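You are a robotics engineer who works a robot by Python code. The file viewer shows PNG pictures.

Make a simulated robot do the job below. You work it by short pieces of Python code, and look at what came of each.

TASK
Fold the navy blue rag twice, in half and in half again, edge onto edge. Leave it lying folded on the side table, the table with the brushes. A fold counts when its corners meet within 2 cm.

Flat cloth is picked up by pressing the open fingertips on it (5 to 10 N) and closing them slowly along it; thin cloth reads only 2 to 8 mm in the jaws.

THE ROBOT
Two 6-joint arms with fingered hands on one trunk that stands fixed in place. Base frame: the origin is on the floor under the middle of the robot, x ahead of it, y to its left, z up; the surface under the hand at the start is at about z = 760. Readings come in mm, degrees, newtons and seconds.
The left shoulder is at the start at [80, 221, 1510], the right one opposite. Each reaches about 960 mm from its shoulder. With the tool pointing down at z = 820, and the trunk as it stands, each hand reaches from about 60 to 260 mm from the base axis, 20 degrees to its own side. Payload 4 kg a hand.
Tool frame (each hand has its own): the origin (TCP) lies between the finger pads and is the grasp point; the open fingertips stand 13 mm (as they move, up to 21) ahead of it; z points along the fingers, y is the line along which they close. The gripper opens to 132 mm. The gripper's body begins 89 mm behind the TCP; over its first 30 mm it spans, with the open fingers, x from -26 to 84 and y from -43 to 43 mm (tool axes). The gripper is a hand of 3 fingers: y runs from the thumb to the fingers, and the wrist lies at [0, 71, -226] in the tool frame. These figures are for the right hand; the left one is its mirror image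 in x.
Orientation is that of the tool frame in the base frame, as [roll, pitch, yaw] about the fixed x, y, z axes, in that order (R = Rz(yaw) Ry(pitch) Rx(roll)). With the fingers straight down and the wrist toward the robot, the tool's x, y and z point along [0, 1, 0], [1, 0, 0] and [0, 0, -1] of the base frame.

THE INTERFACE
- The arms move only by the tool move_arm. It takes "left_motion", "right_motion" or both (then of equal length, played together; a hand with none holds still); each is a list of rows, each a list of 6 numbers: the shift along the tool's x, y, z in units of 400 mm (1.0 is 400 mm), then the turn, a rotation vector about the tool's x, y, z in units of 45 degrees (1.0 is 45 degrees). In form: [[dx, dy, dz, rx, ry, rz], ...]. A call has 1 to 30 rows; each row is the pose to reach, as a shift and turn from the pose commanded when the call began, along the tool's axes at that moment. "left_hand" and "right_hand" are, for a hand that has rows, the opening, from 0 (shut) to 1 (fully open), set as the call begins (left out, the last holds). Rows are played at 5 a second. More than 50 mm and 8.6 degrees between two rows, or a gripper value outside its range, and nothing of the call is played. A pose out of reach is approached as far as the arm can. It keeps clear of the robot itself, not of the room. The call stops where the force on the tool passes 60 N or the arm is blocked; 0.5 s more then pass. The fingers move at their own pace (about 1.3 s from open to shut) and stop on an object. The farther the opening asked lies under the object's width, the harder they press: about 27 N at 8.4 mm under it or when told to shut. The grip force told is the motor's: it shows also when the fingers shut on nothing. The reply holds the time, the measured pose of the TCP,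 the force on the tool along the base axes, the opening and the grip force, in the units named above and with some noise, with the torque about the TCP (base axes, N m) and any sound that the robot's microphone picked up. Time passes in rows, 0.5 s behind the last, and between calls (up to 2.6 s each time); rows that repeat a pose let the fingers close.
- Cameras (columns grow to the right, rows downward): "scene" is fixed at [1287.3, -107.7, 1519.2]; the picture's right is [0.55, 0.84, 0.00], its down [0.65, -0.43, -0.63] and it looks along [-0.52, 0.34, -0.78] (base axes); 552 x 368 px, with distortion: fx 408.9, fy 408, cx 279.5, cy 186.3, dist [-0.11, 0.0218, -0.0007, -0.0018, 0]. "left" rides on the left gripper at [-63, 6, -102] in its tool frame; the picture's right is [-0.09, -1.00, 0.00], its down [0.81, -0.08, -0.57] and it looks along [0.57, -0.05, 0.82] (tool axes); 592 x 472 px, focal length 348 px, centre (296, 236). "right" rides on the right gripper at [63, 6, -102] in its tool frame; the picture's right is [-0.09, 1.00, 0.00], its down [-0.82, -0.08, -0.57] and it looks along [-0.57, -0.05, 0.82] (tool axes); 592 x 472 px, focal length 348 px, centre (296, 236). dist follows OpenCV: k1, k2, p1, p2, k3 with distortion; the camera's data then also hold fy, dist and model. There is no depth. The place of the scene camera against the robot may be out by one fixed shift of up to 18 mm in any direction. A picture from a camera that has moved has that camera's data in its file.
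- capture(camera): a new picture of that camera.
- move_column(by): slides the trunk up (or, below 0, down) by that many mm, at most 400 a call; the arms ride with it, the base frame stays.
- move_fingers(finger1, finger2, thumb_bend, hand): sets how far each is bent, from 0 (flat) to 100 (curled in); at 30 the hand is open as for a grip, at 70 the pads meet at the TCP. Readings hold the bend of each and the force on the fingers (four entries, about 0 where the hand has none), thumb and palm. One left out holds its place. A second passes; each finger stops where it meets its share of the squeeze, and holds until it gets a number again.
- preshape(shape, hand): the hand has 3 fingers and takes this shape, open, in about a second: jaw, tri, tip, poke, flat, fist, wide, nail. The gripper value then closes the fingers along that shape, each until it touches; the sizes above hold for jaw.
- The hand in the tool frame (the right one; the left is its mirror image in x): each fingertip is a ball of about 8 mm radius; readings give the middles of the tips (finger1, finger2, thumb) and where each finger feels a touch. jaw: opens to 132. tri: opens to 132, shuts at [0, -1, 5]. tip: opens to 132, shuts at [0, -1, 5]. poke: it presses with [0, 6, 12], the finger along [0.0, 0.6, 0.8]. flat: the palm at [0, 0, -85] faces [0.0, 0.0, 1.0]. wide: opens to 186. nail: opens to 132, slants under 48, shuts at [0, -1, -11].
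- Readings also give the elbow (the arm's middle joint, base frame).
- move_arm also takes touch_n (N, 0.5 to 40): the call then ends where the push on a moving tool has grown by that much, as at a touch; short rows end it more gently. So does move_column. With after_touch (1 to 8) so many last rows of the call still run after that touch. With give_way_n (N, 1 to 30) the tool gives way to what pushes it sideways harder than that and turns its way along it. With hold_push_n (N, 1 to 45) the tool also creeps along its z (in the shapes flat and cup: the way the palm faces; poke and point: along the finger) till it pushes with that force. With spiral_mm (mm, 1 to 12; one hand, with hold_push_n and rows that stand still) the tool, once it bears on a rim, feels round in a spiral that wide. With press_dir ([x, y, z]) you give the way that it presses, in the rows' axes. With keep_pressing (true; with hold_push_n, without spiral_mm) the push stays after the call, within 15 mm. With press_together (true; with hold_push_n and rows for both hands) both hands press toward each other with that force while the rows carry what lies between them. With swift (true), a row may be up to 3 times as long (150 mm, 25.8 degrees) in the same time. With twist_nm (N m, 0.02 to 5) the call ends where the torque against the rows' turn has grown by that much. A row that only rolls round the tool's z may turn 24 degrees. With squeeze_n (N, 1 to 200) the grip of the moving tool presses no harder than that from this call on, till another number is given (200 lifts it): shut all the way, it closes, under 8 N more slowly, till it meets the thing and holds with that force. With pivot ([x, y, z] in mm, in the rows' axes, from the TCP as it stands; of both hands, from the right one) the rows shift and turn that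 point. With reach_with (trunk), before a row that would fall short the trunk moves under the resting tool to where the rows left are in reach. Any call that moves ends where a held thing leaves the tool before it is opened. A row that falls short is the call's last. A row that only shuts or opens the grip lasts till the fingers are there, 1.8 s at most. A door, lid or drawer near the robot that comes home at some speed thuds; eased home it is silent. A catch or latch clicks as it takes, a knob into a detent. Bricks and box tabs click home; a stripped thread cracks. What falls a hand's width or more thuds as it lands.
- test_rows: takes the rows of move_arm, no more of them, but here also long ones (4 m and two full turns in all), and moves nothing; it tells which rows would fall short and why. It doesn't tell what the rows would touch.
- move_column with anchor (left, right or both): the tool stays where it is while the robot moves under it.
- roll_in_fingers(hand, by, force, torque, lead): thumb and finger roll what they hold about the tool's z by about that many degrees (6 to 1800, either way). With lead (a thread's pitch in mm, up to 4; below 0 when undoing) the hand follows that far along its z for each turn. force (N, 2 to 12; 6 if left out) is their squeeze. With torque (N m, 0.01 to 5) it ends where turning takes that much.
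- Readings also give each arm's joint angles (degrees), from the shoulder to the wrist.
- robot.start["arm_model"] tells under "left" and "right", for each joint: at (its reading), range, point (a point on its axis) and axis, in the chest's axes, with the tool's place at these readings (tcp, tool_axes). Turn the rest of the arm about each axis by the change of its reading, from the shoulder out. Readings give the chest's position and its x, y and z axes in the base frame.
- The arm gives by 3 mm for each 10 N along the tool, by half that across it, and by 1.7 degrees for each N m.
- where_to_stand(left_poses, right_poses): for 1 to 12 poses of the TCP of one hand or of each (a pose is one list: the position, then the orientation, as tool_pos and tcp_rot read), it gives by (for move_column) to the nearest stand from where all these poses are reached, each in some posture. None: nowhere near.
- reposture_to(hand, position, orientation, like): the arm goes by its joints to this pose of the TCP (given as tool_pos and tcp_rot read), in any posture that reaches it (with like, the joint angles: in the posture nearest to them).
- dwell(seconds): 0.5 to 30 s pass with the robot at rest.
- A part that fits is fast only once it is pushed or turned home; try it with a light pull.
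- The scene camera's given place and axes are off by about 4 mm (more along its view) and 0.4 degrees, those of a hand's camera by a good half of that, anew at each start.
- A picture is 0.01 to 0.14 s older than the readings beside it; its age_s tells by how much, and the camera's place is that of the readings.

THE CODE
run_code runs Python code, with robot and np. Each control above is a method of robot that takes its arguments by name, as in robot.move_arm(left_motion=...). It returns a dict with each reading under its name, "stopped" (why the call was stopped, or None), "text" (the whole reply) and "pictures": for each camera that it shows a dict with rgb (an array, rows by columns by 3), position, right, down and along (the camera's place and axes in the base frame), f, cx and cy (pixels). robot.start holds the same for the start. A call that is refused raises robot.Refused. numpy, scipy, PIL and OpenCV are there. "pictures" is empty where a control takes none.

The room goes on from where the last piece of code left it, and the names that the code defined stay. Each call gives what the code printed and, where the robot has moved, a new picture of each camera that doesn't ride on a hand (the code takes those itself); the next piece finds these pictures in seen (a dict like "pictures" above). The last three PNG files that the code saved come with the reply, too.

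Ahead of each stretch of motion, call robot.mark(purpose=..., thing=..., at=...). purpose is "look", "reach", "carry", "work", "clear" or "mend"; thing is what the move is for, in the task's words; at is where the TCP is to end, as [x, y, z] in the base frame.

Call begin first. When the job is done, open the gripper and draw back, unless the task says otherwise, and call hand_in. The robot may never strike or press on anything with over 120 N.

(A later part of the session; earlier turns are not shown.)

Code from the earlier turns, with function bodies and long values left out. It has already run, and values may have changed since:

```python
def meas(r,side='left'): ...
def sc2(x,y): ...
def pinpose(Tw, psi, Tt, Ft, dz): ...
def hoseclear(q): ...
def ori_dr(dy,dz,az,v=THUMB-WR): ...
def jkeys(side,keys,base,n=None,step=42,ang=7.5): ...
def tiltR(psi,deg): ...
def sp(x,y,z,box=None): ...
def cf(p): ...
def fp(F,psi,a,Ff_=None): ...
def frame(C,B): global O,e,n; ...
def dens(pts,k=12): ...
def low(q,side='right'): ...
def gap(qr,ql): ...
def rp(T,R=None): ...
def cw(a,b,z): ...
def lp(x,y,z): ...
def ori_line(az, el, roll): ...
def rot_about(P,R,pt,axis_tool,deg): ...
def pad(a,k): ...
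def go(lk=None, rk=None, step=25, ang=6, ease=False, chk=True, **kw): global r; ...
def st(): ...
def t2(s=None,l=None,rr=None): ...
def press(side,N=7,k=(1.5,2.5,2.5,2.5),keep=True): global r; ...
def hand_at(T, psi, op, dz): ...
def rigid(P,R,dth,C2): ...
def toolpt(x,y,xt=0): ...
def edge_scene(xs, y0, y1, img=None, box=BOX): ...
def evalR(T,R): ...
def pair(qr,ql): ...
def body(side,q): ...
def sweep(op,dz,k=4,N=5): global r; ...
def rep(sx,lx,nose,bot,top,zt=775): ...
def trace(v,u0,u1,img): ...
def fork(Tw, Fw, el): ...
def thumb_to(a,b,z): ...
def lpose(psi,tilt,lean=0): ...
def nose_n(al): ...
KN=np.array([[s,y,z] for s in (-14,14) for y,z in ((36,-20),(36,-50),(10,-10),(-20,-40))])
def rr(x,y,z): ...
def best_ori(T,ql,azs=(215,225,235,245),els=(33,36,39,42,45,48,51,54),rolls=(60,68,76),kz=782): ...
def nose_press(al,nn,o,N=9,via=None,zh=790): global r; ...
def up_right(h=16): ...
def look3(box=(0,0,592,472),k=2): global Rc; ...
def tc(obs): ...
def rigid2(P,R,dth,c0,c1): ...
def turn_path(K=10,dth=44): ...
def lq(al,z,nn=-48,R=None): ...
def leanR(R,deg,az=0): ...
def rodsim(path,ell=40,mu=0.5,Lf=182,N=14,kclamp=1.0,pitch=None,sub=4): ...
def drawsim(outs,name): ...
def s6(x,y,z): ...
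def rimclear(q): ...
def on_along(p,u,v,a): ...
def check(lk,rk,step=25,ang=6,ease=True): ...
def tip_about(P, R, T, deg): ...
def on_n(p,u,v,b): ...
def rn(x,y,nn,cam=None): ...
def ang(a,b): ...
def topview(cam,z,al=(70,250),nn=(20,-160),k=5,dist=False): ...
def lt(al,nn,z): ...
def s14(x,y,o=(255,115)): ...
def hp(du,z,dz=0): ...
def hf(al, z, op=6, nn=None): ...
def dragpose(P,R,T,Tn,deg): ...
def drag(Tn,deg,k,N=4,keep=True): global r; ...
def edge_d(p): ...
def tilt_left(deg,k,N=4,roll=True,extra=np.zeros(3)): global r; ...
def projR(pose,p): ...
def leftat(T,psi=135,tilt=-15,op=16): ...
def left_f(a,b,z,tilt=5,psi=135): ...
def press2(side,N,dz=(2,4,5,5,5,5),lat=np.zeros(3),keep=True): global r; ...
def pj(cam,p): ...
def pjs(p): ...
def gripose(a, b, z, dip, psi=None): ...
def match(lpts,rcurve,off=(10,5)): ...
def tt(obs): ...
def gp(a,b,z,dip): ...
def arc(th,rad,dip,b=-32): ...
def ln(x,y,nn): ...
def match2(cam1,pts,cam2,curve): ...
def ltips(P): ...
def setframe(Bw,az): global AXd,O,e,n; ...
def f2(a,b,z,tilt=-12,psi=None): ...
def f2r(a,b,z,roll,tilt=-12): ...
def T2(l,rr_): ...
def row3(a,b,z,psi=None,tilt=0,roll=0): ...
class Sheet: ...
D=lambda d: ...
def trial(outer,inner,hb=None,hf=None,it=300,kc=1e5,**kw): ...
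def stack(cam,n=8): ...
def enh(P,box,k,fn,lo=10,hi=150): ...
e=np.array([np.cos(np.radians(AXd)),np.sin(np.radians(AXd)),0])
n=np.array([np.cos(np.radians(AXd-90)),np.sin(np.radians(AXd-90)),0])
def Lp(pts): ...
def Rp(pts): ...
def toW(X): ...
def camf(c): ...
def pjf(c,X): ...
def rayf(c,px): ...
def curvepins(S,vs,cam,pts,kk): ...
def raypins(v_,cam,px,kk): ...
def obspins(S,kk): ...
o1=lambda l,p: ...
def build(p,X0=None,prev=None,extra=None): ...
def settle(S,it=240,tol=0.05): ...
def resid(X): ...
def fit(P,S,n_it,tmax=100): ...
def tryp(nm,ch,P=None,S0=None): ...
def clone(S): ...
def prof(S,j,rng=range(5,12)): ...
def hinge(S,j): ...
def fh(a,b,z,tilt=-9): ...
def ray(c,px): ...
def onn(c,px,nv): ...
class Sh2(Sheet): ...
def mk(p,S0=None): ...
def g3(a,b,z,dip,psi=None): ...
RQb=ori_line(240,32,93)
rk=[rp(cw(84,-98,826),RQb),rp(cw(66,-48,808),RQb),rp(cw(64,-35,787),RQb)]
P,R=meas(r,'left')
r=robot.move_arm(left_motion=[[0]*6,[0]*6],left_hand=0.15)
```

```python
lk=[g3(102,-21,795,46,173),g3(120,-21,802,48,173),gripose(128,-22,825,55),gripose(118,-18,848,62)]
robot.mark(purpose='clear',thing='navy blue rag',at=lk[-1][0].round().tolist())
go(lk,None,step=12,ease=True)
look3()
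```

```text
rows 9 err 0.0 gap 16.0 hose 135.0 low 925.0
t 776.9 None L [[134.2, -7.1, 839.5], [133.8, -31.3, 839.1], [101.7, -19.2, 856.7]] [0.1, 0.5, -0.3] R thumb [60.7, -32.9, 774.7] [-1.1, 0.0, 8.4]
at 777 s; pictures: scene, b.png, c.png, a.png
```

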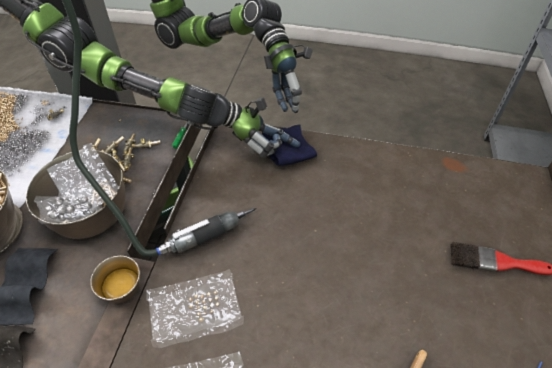

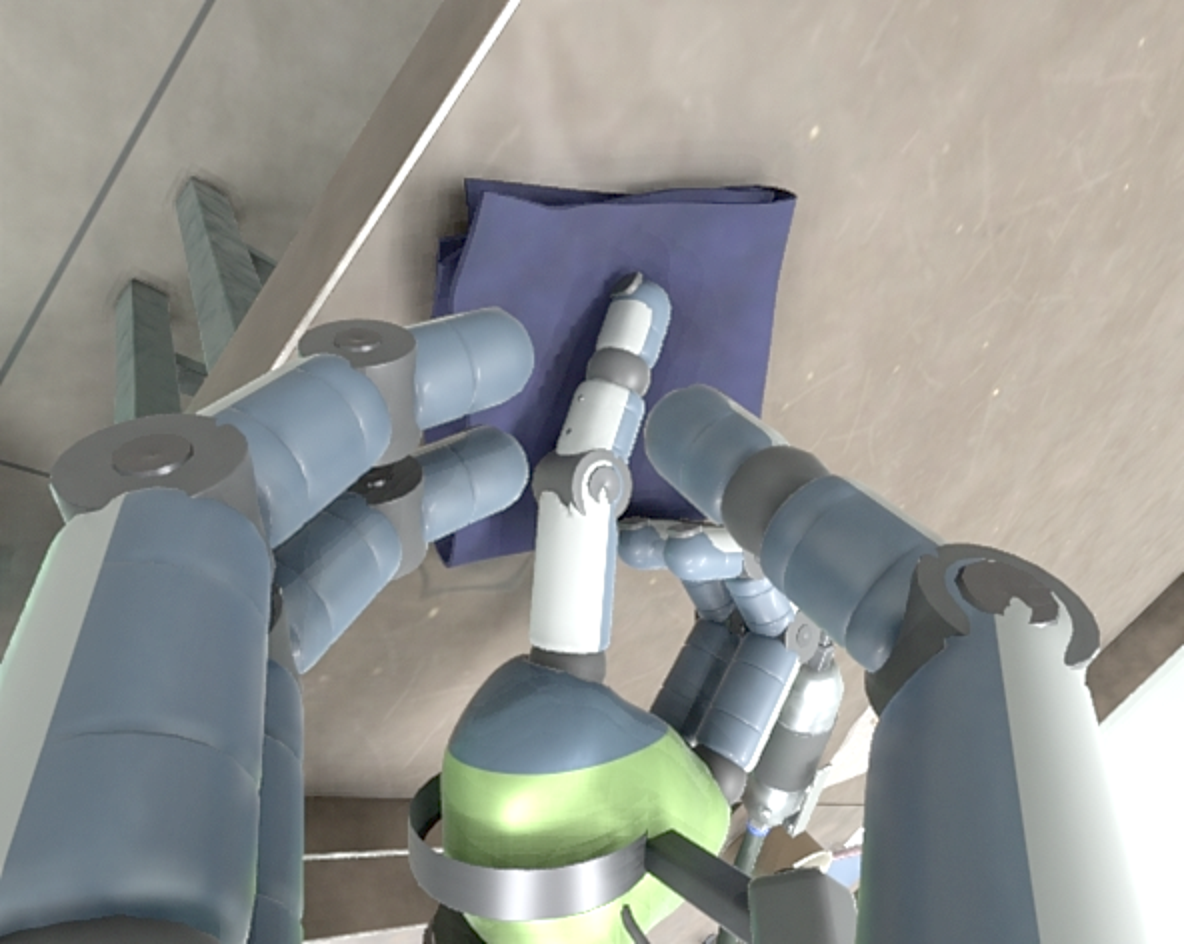

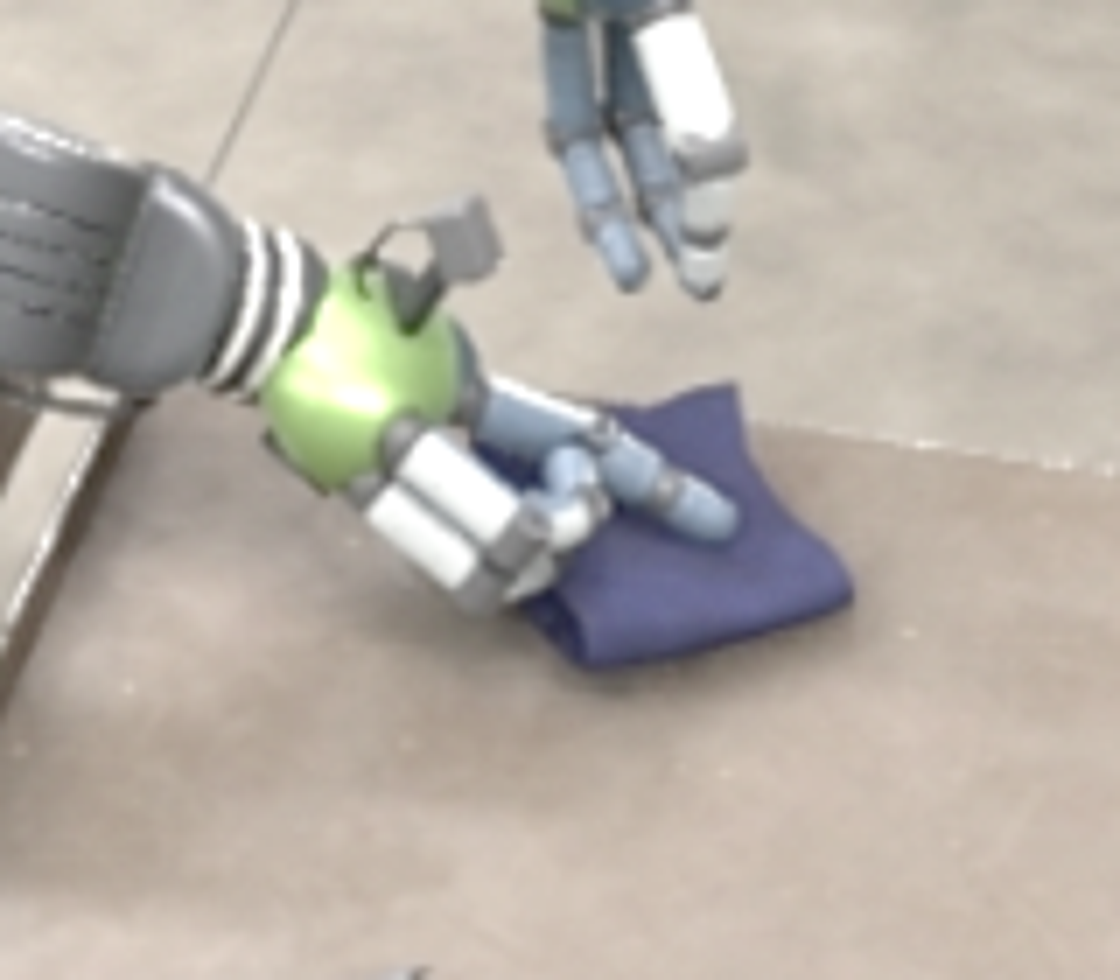

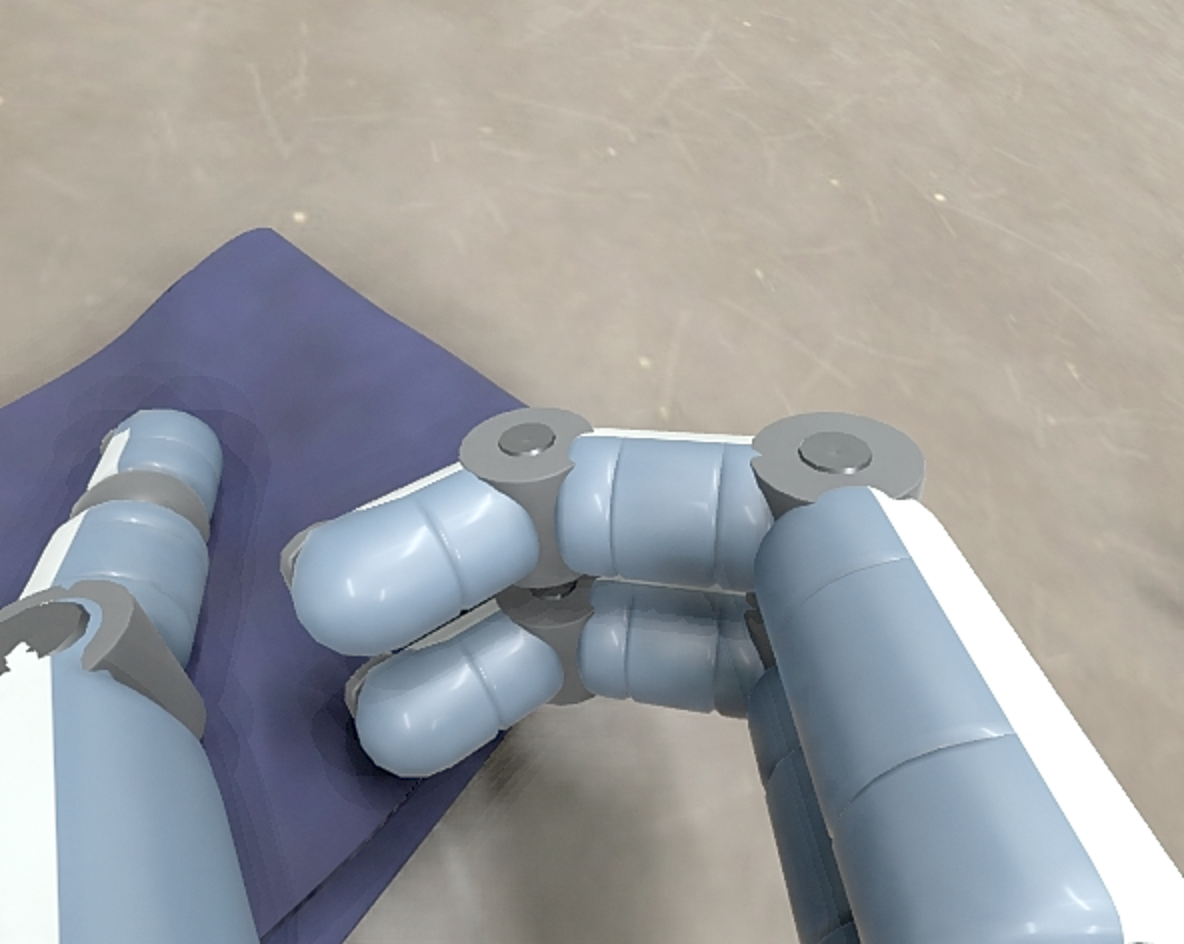

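```python
print('B',lp(466,180,762),lp(466,180,764))
print('C',t2(s=(735,384),l=(484,193)))
print('D',lp(440,238,770),lp(440,238,775))
print('NR',lp(449,567,780),lp(449,567,790))
print('nose', t2(s=(852,592),l=(796,196)), T2((796,196),(268,229)), lp(796,196,770),lp(796,196,778))
print('nose line',[lp(x,y,775) for x,y in ((785,250),(775,310),(768,360),(762,415))])
Ls=stack('left',8); enh(Ls,(205,75,410,165),6,'a.png',10,170)
```

```text
B [109.2   1.4 762. ] [109.9   1.8 764. ]
C ([113.0, 4.5, 785.2], 0.6)
D [119. -10. 770.] [120.6  -8.4 775. ]
NR [ 123.5 -108.9  780. ] [126.5 -99.3 790. ]
nose ([8.4, -2.6, 773.9], 0.8) ([13.6, -1.9, 778.5], [0.1, 0.1]) [  5.1  -4.3 770. ] [ 13.   -2.1 778. ]
nose line [array([  9.2, -19.3, 775. ]), array([  7.1, -39.4, 775. ]), array([  4.6, -58.1, 775. ]), array([  0.6, -81.2, 775. ])]
at 777 s; pictures: a.png
```

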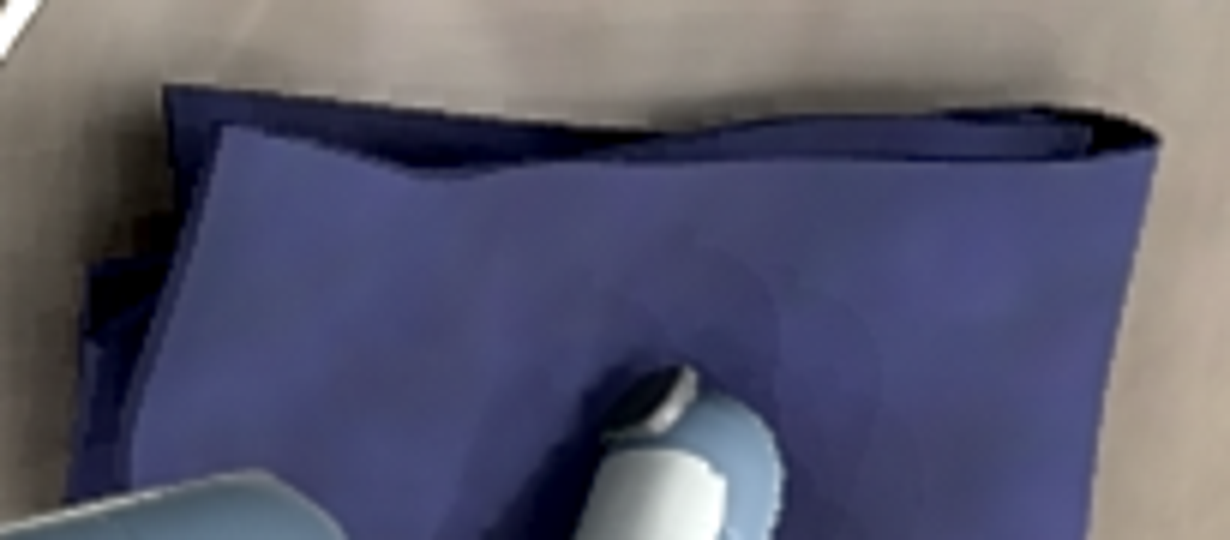

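```python
lk=[row3(70,-10,846,tilt=-14),row3(22,-13,820,tilt=-2),row3(14,-14,792,tilt=0)]
_=check(lk+[row3(14,-14,776)],None,step=22)
print('A',lp(439.3,238.3,765),'D',lp(439.3,263,770))
```

```text
[114.0, -17.0, 852.0] [61.0, -33.0, 775.0] 0.0 0.0 (42, 'thumb2') low 928 rim 79 hose 133 kn 795
[100.0, -14.0, 852.0] [61.0, -33.0, 775.0] 0.0 0.0 (38, 'thumb2') low 928 rim 79 hose 133 kn 795
[83.0, -12.0, 850.0] [61.0, -33.0, 775.0] 0.0 0.0 (37, 'thumb2') low 928 rim 79 hose 133 kn 795
[66.0, -9.0, 848.0] [61.0, -33.0, 775.0] 0.0 0.0 (38, 'thumb2') low 928 rim 79 hose 133 kn 795
[46.0, -10.0, 842.0] [61.0, -33.0, 775.0] 0.0 0.0 (35, 'thumb') low 928 rim 79 hose 133 kn 795
[29.0, -12.0, 831.0] [61.0, -33.0, 775.0] 0.0 0.0 (29, 'thumb') low 928 rim 79 hose 133 kn 795
[19.0, -13.0, 818.0] [61.0, -33.0, 775.0] 0.0 0.0 (24, 'thumb') low 928 rim 79 hose 133 kn 795
[14.0, -14.0, 800.0] [61.0, -33.0, 775.0] 0.0 0.0 (16, 'thumb') low 928 rim 79 hose 133 kn 795
[14.0, -14.0, 786.0] [61.0, -33.0, 775.0] 0.0 0.0 (13, 'thumb') low 928 rim 79 hose 133 kn 795
[14.0, -14.0, 779.0] [61.0, -33.0, 775.0] 0.0 0.0 (12, 'thumb') low 928 rim 79 hose 133 kn 795
A [117.6 -11.7 765. ] D [119.4 -16.2 770. ]
at 777 s; pictures: none, as the robot has not moved
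```

```python
robot.mark(purpose='work',thing='navy blue rag',at=row3(14,-14,776)[0].round().tolist())
go(lk,None,step=20,ease=True,left_hand=0,squeeze_n=200)
look3()
```

```text
rows 10 err 0.0 gap 18.0 hose 135.0 low 924.0
t 779.4 None L [[15.9, -1.1, 790.0], [13.6, -24.6, 790.4], [13.4, -13.1, 793.6]] [-0.2, 0.3, 0.2] R thumb [60.5, -32.8, 774.7] [-1.8, -0.9, 8.7]
at 779 s; pictures: scene, b.png, c.png, a.png
```

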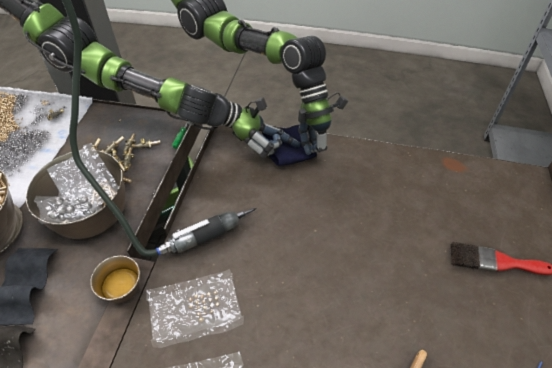

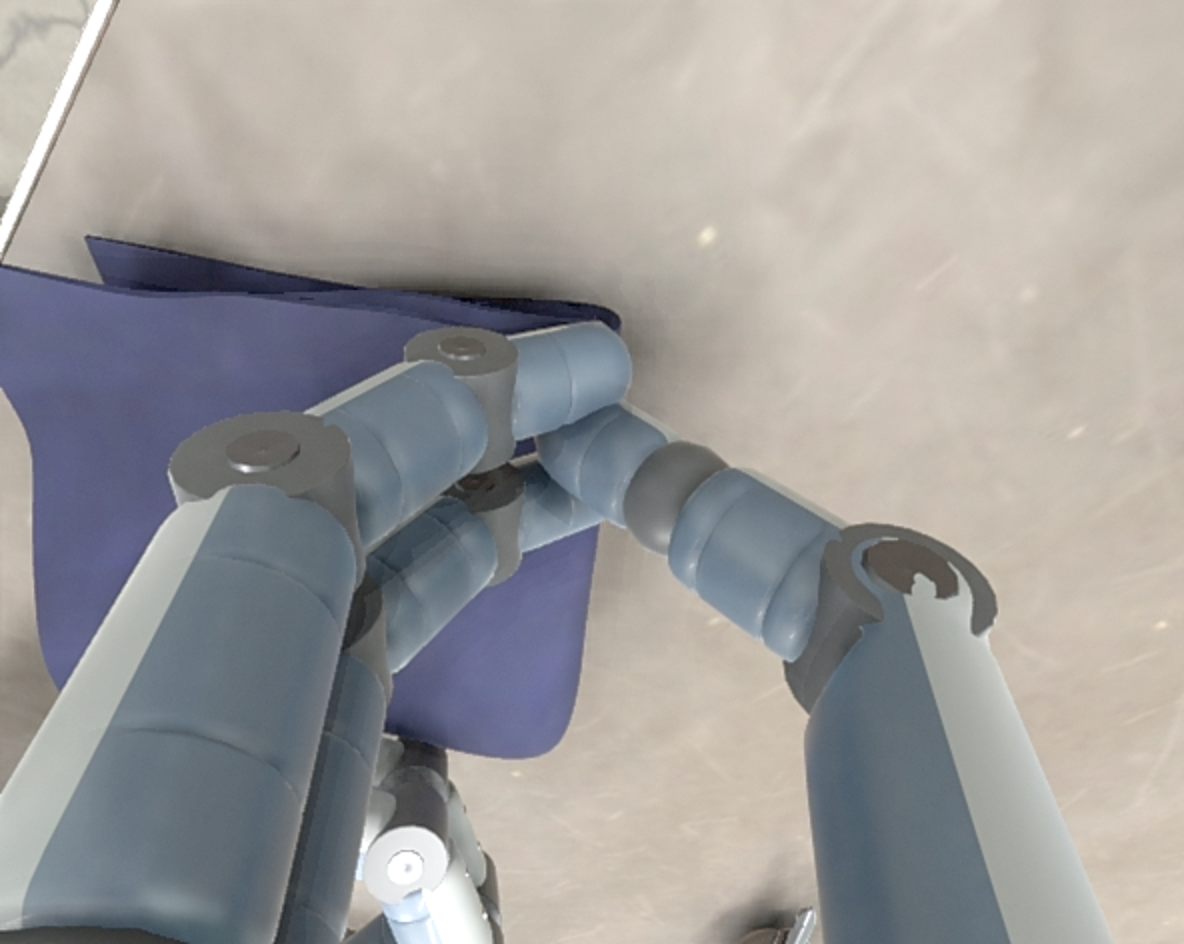

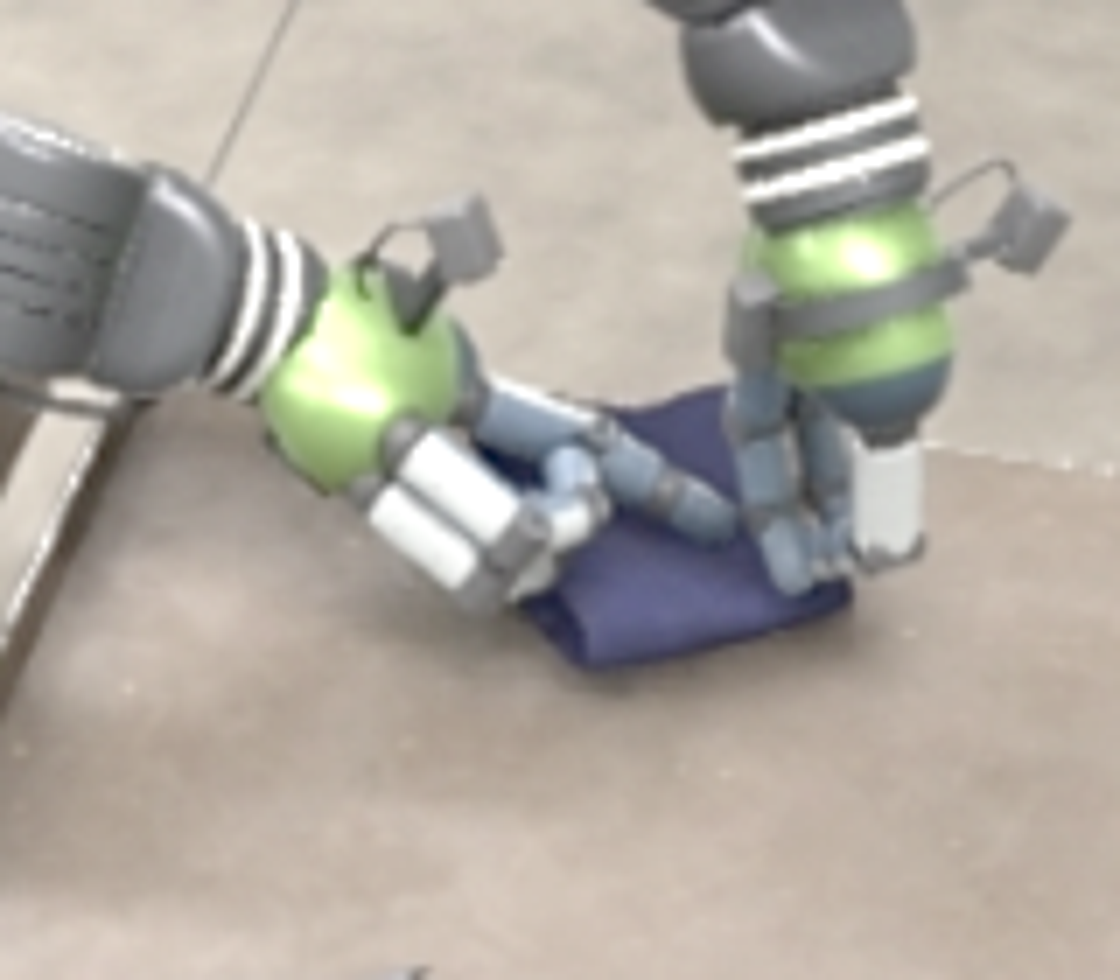

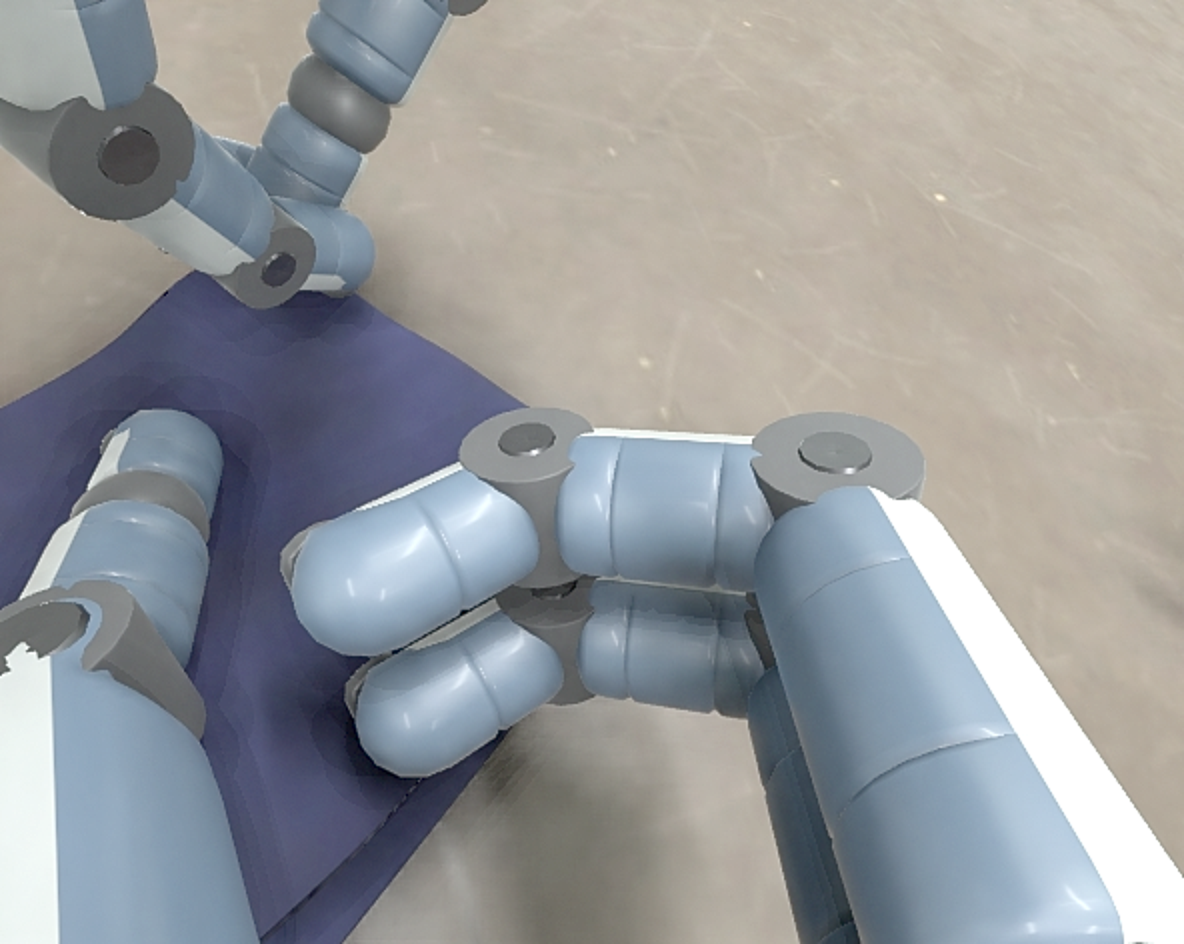

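```python
print([lp(621,320,z) for z in (766,770,774,778)])
print([lp(598,530,z) for z in (768,772,776)],[lp(580,680,z) for z in (770,775,780)])
print([rr(x,y,771) for x,y in ((360,297),(420,340),(520,402))])
print('B',lp(86,236,762),lp(86,236,764))
```

```text
[array([  8.8,  -4.1, 766. ]), array([  9.1,  -2.5, 770. ]), array([  9.4,  -0.8, 774. ]), array([  9.7,   0.8, 778. ])]
[array([  8.2, -56.5, 768. ]), array([  8.6, -53.2, 772. ]), array([  8.9, -49.9, 776. ])] [array([   8.1, -109.5,  770. ]), array([   8.6, -103.1,  775. ]), array([  9. , -96.8, 780. ])]
[array([  8.9, -21.2, 771. ]), array([  7.8, -38.6, 771. ]), array([  4., -65., 771.])]
B [111.6   1.5 762. ] [110.2   2.2 764. ]
at 779 s; pictures: none, as the robot has not moved
```

```python
robot.mark(purpose='work',thing='navy blue rag',at=row3(12,-19,776)[0].round().tolist())
press2('left',16,dz=(5,10,13,15,15,15,15),lat=-1.5*e-5*n)
look3()
```

```text
t 781.1 None L [[11.0, -4.7, 773.8], [10.2, -29.1, 773.5], [11.0, -17.1, 775.2]] [-3.7, 2.2, 16.5] R thumb [59.2, -33.2, 775.0] [0.8, 0.2, 8.9]
at 781 s; pictures: scene, b.png, c.png, a.png
```

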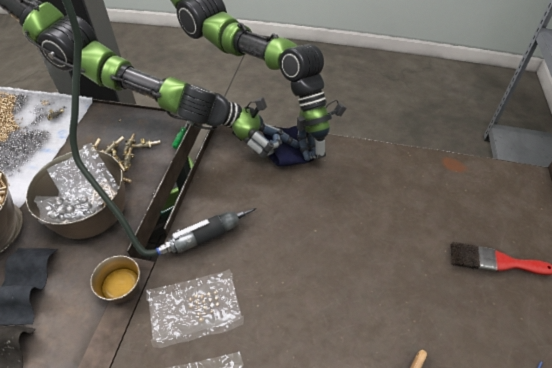

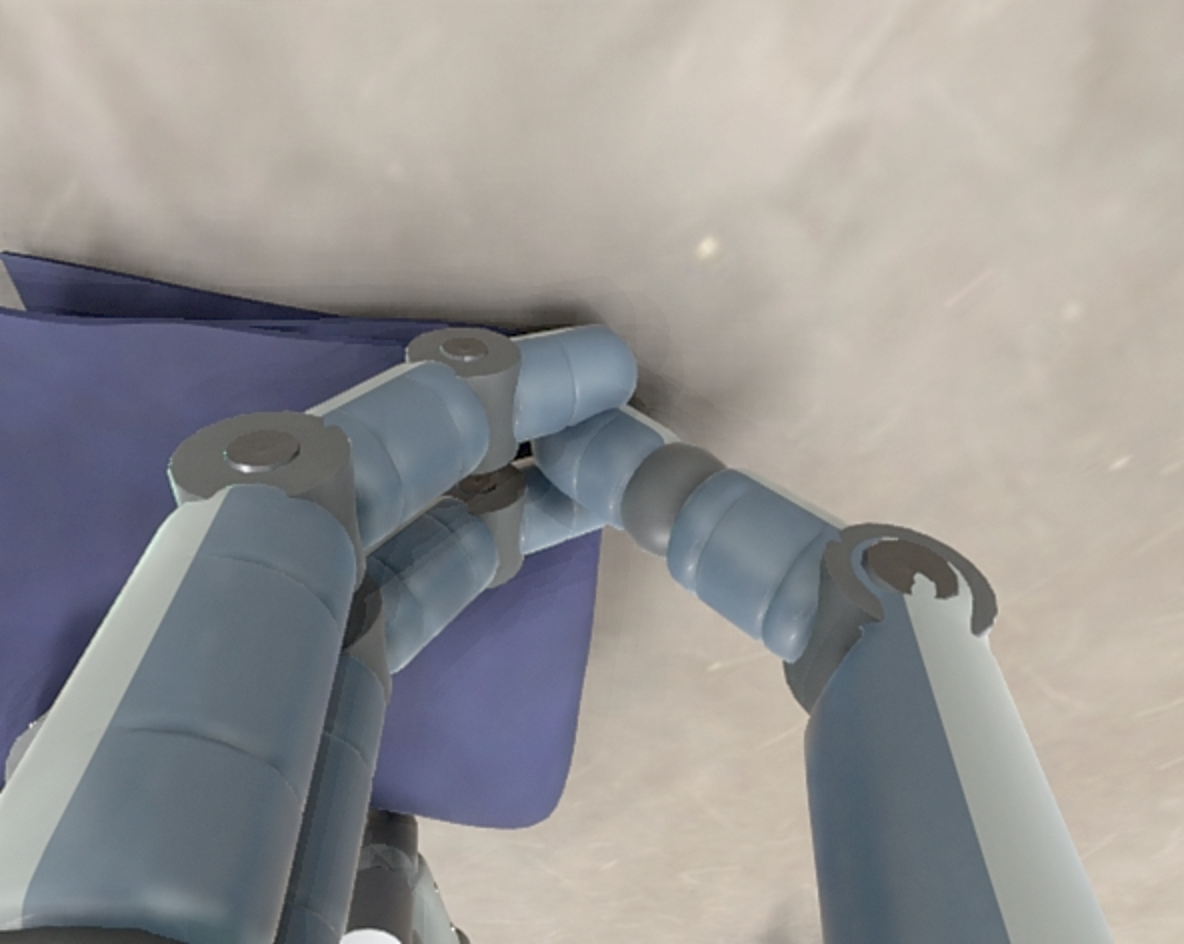

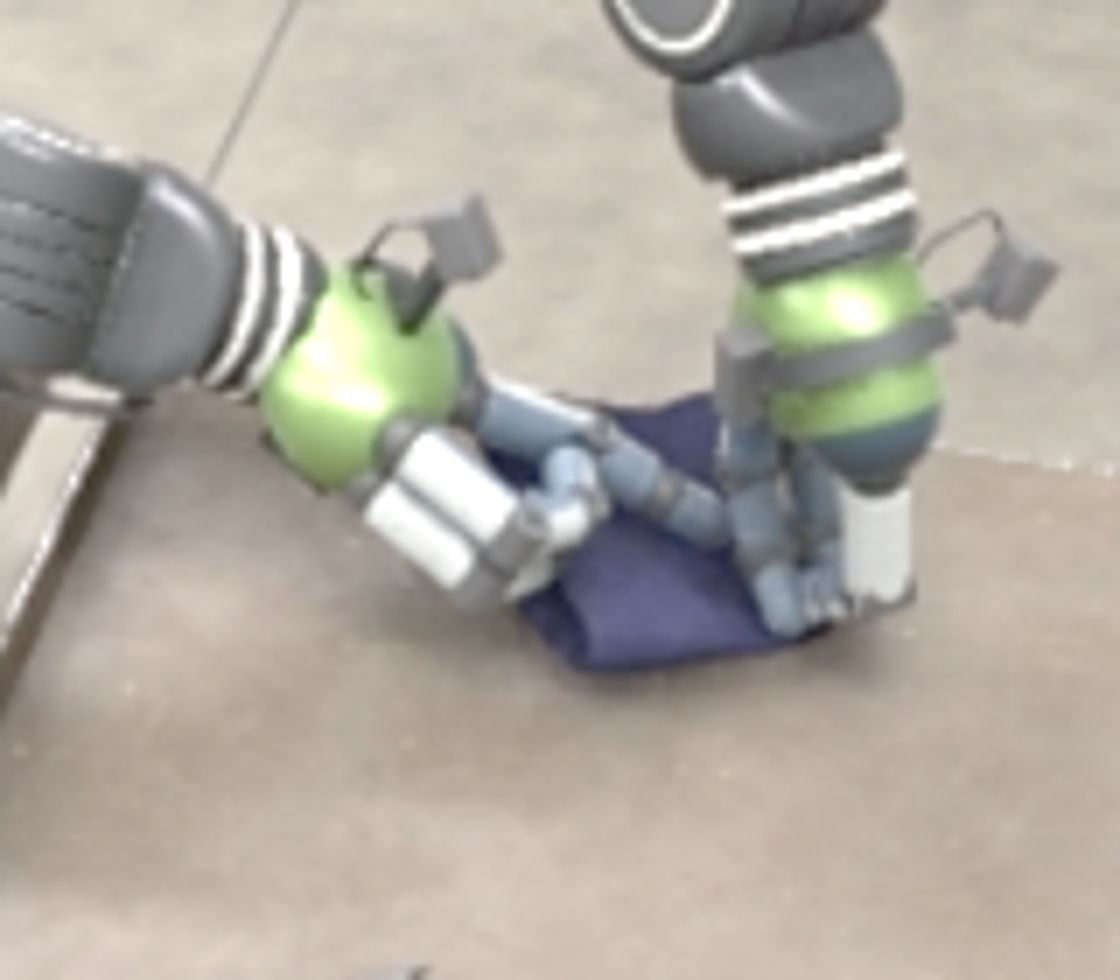

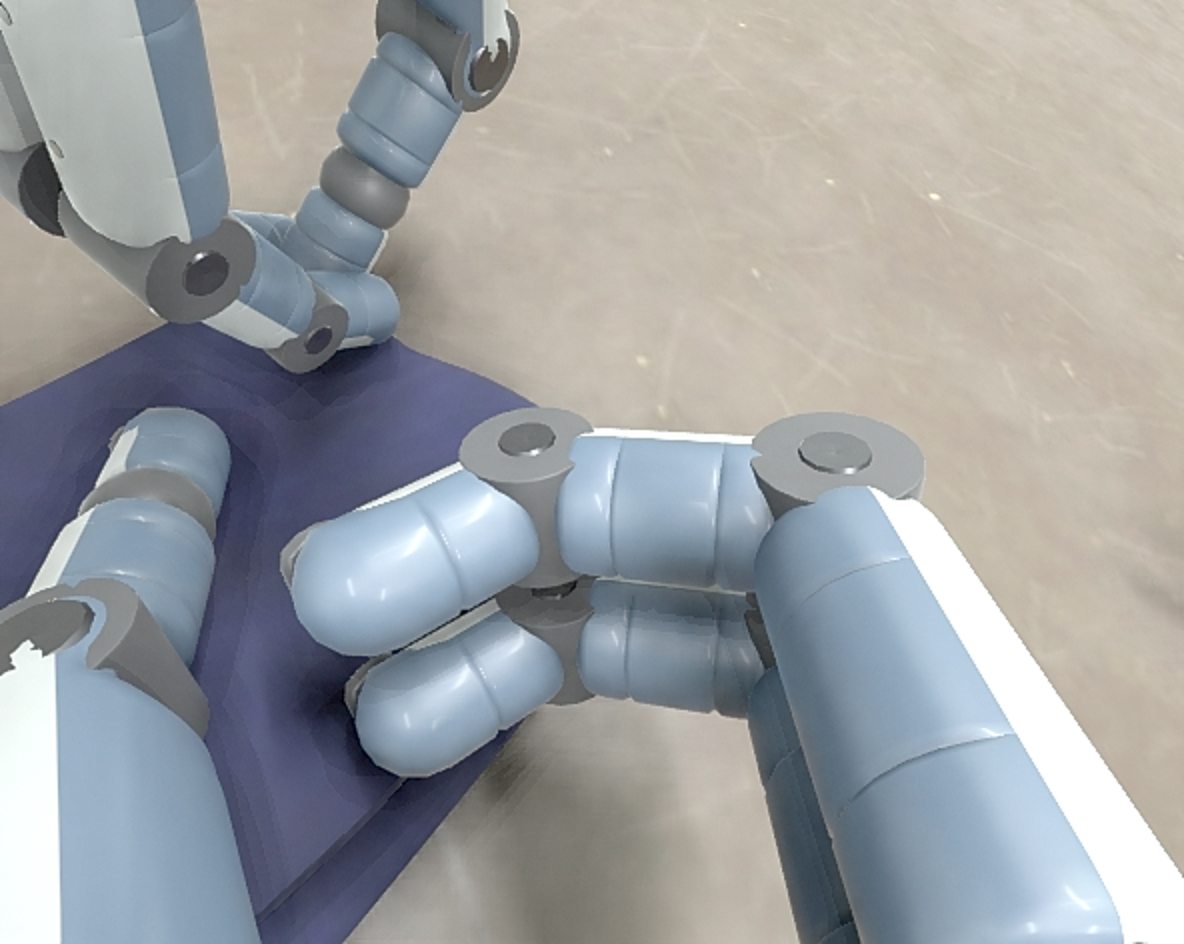

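```python
rk=[rp(cw(63,-39,795),RQb),rp(cw(82,-78,826),RQb),rp(cw(100,-120,832),RQb)]
robot.mark(purpose='reach',thing='navy blue rag',at=rk[-1][0].round().tolist())
go(None,rk,step=16,ease=True)
look3()
```

```text
rows 10 err 0.0 gap 0.0 hose 99.0 low 864.0
NOT RUN [[  0.   5. 134. 926.]
 [  0.   0. 131. 924.]
 [  0.   1. 128. 920.]
 [  0.  10. 126. 914.]
 [  0.  25. 122. 901.]
 [  0.  39. 117. 891.]
 [  0.  53. 113. 882.]
 [  0.  67. 107. 873.]
 [  0.  74. 101. 867.]
 [  0.  78.  99. 864.]]
at 781 s; pictures: b.png, c.png, a.png
```

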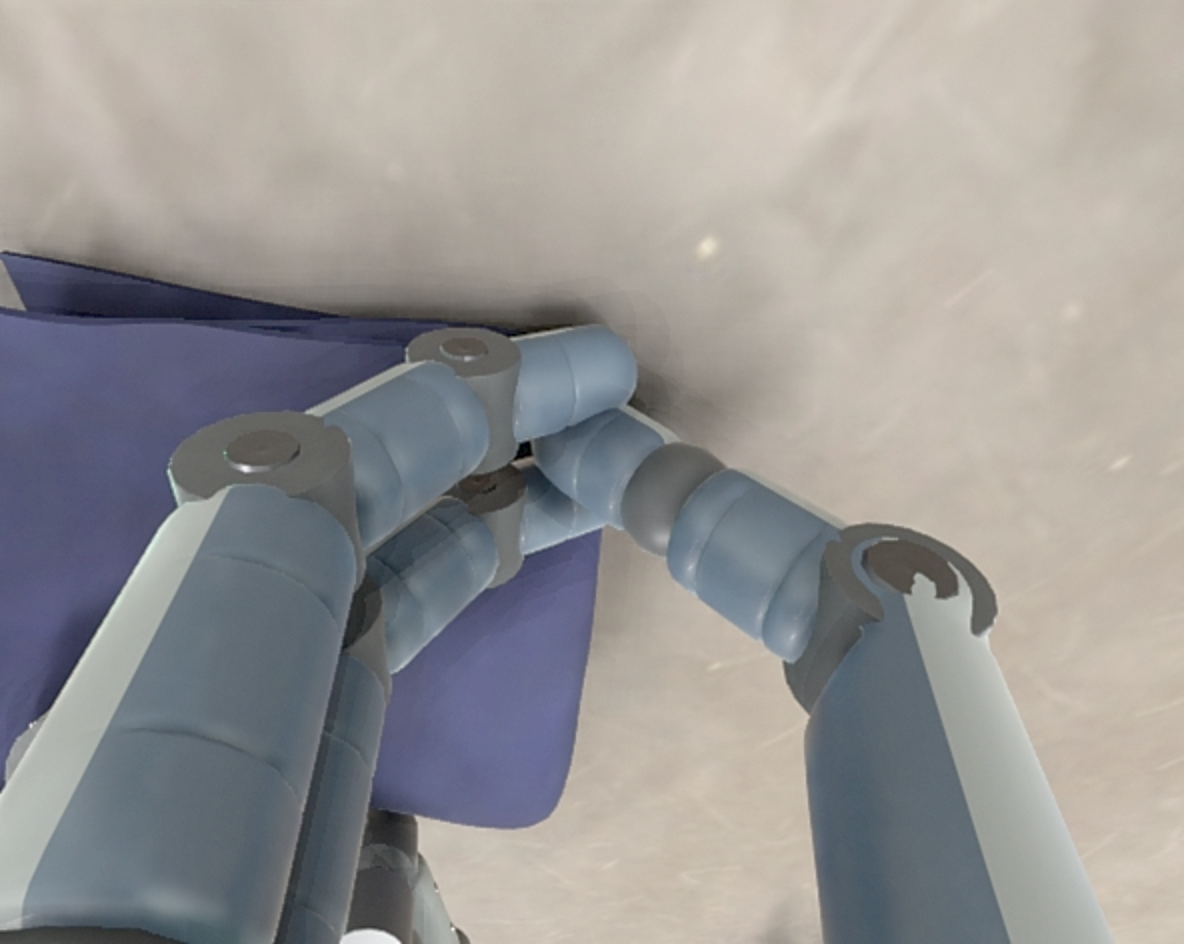

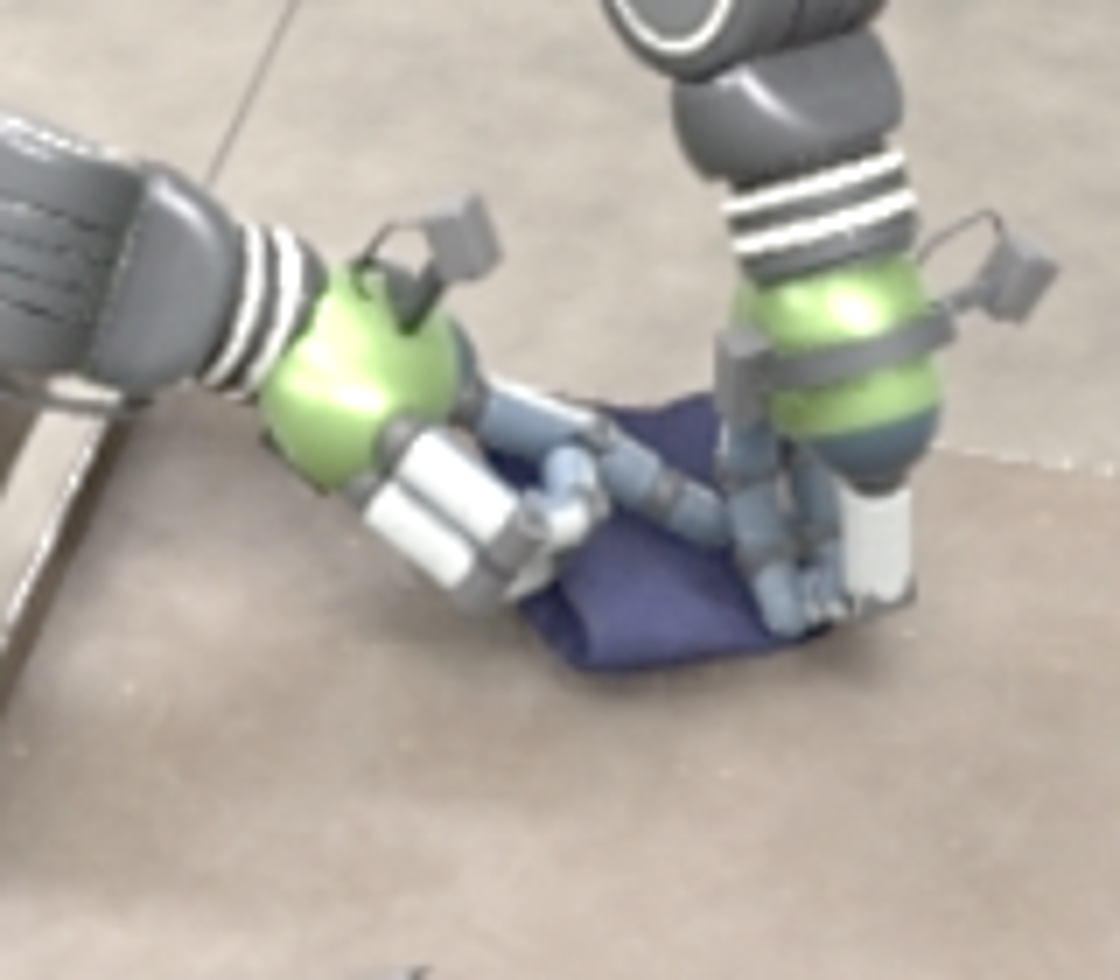

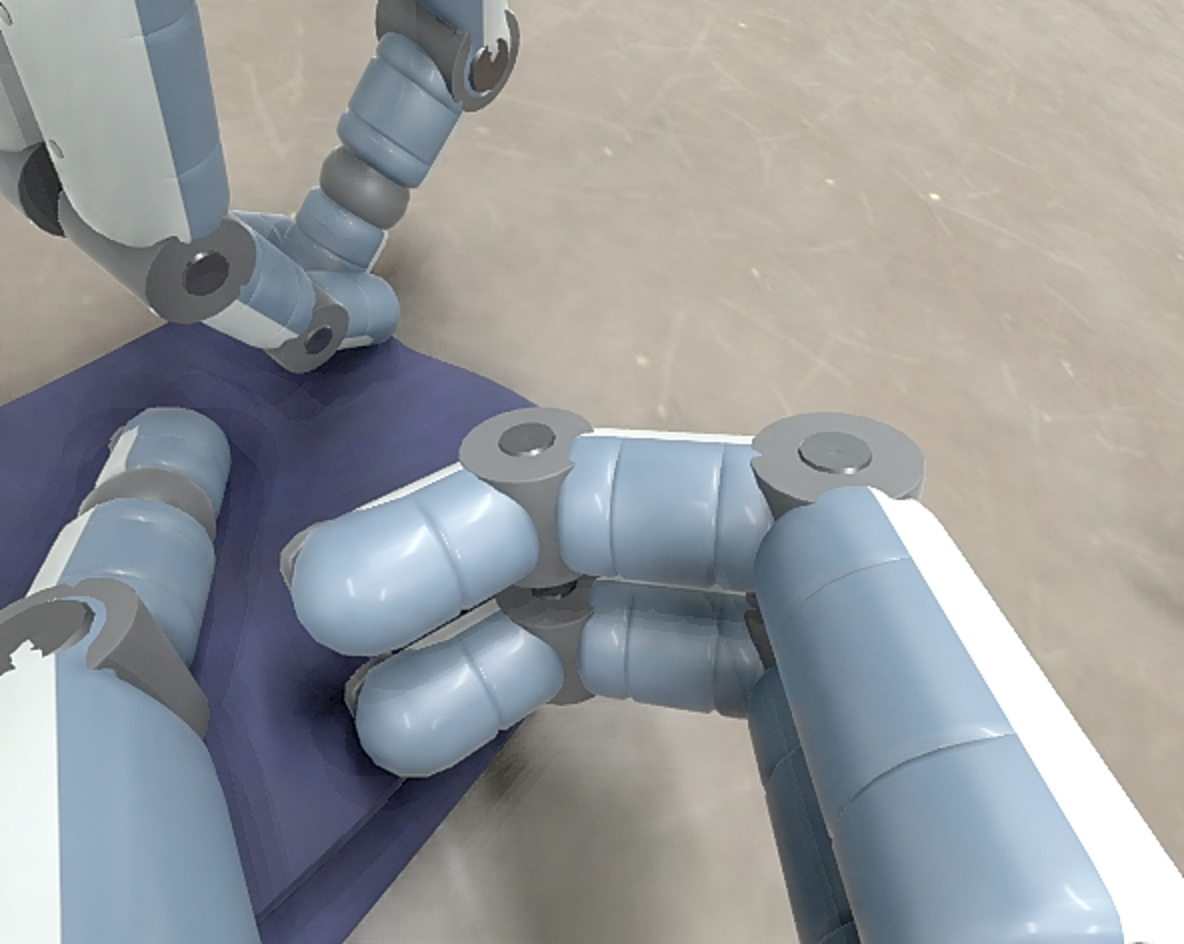

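```python
rk=[rp(cw(66,-42,785),RQb),rp(cw(76,-60,803),RQb),rp(cw(88,-88,826),RQb),rp(cw(100,-120,832),RQb)]
_=check(None,rk,step=14)
```

```text
[10.0, -17.0, 776.0] [62.0, -36.0, 778.0] 0.0 0.0 (11, 'thumb') low 923 rim 79 hose 134 kn 799
[10.0, -17.0, 776.0] [66.0, -42.0, 785.0] 0.0 0.0 (11, 'thumb') low 918 rim 82 hose 133 kn 806
[10.0, -17.0, 776.0] [70.0, -50.0, 793.0] 0.0 0.0 (14, 'thumb') low 911 rim 85 hose 131 kn 814
[10.0, -17.0, 776.0] [75.0, -58.0, 801.0] 0.0 0.0 (20, 'thumb') low 906 rim 88 hose 130 kn 822
[10.0, -17.0, 776.0] [79.0, -66.0, 809.0] 0.0 0.0 (27, 'thumb') low 899 rim 92 hose 126 kn 831
[10.0, -17.0, 776.0] [83.0, -75.0, 818.0] 0.0 0.0 (37, 'thumb') low 891 rim 92 hose 121 kn 839
[10.0, -17.0, 776.0] [87.0, -85.0, 825.0] 0.0 0.0 (47, 'thumb') low 885 rim 92 hose 117 kn 846
[10.0, -17.0, 776.0] [91.0, -95.0, 828.0] 0.0 0.0 (58, 'thumb') low 878 rim 89 hose 113 kn 850
[10.0, -17.0, 776.0] [95.0, -107.0, 831.0] 0.0 0.0 (68, 'cam') low 871 rim 86 hose 106 kn 852
[10.0, -17.0, 776.0] [98.0, -116.0, 832.0] 0.0 0.0 (75, 'cam') low 866 rim 83 hose 101 kn 853
[10.0, -17.0, 776.0] [100.0, -120.0, 832.0] 0.0 0.0 (78, 'cam') low 864 rim 82 hose 99 kn 853
at 781 s; pictures: none, as the robot has not moved
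```

```python
robot.mark(purpose='reach',thing='navy blue rag',at=rk[-1][0].round().tolist())
go(None,rk,step=14,ease=True)
look3()
```

```text
rows 11 err 0.0 gap 8.0 hose 99.0 low 864.0
stopped in row 4 (right hand): the held thing left the tool; the commanded pose is now the measured one
t 785.5 None L [[10.4, -3.9, 773.0], [9.6, -28.3, 772.7], [10.3, -15.9, 775.3]] [-0.4, 2.2, 15.8] R thumb [100.5, -120.3, 833.1] [0.2, -0.4, 0.5]
at 785 s; pictures: scene, b.png, c.png, a.png
```

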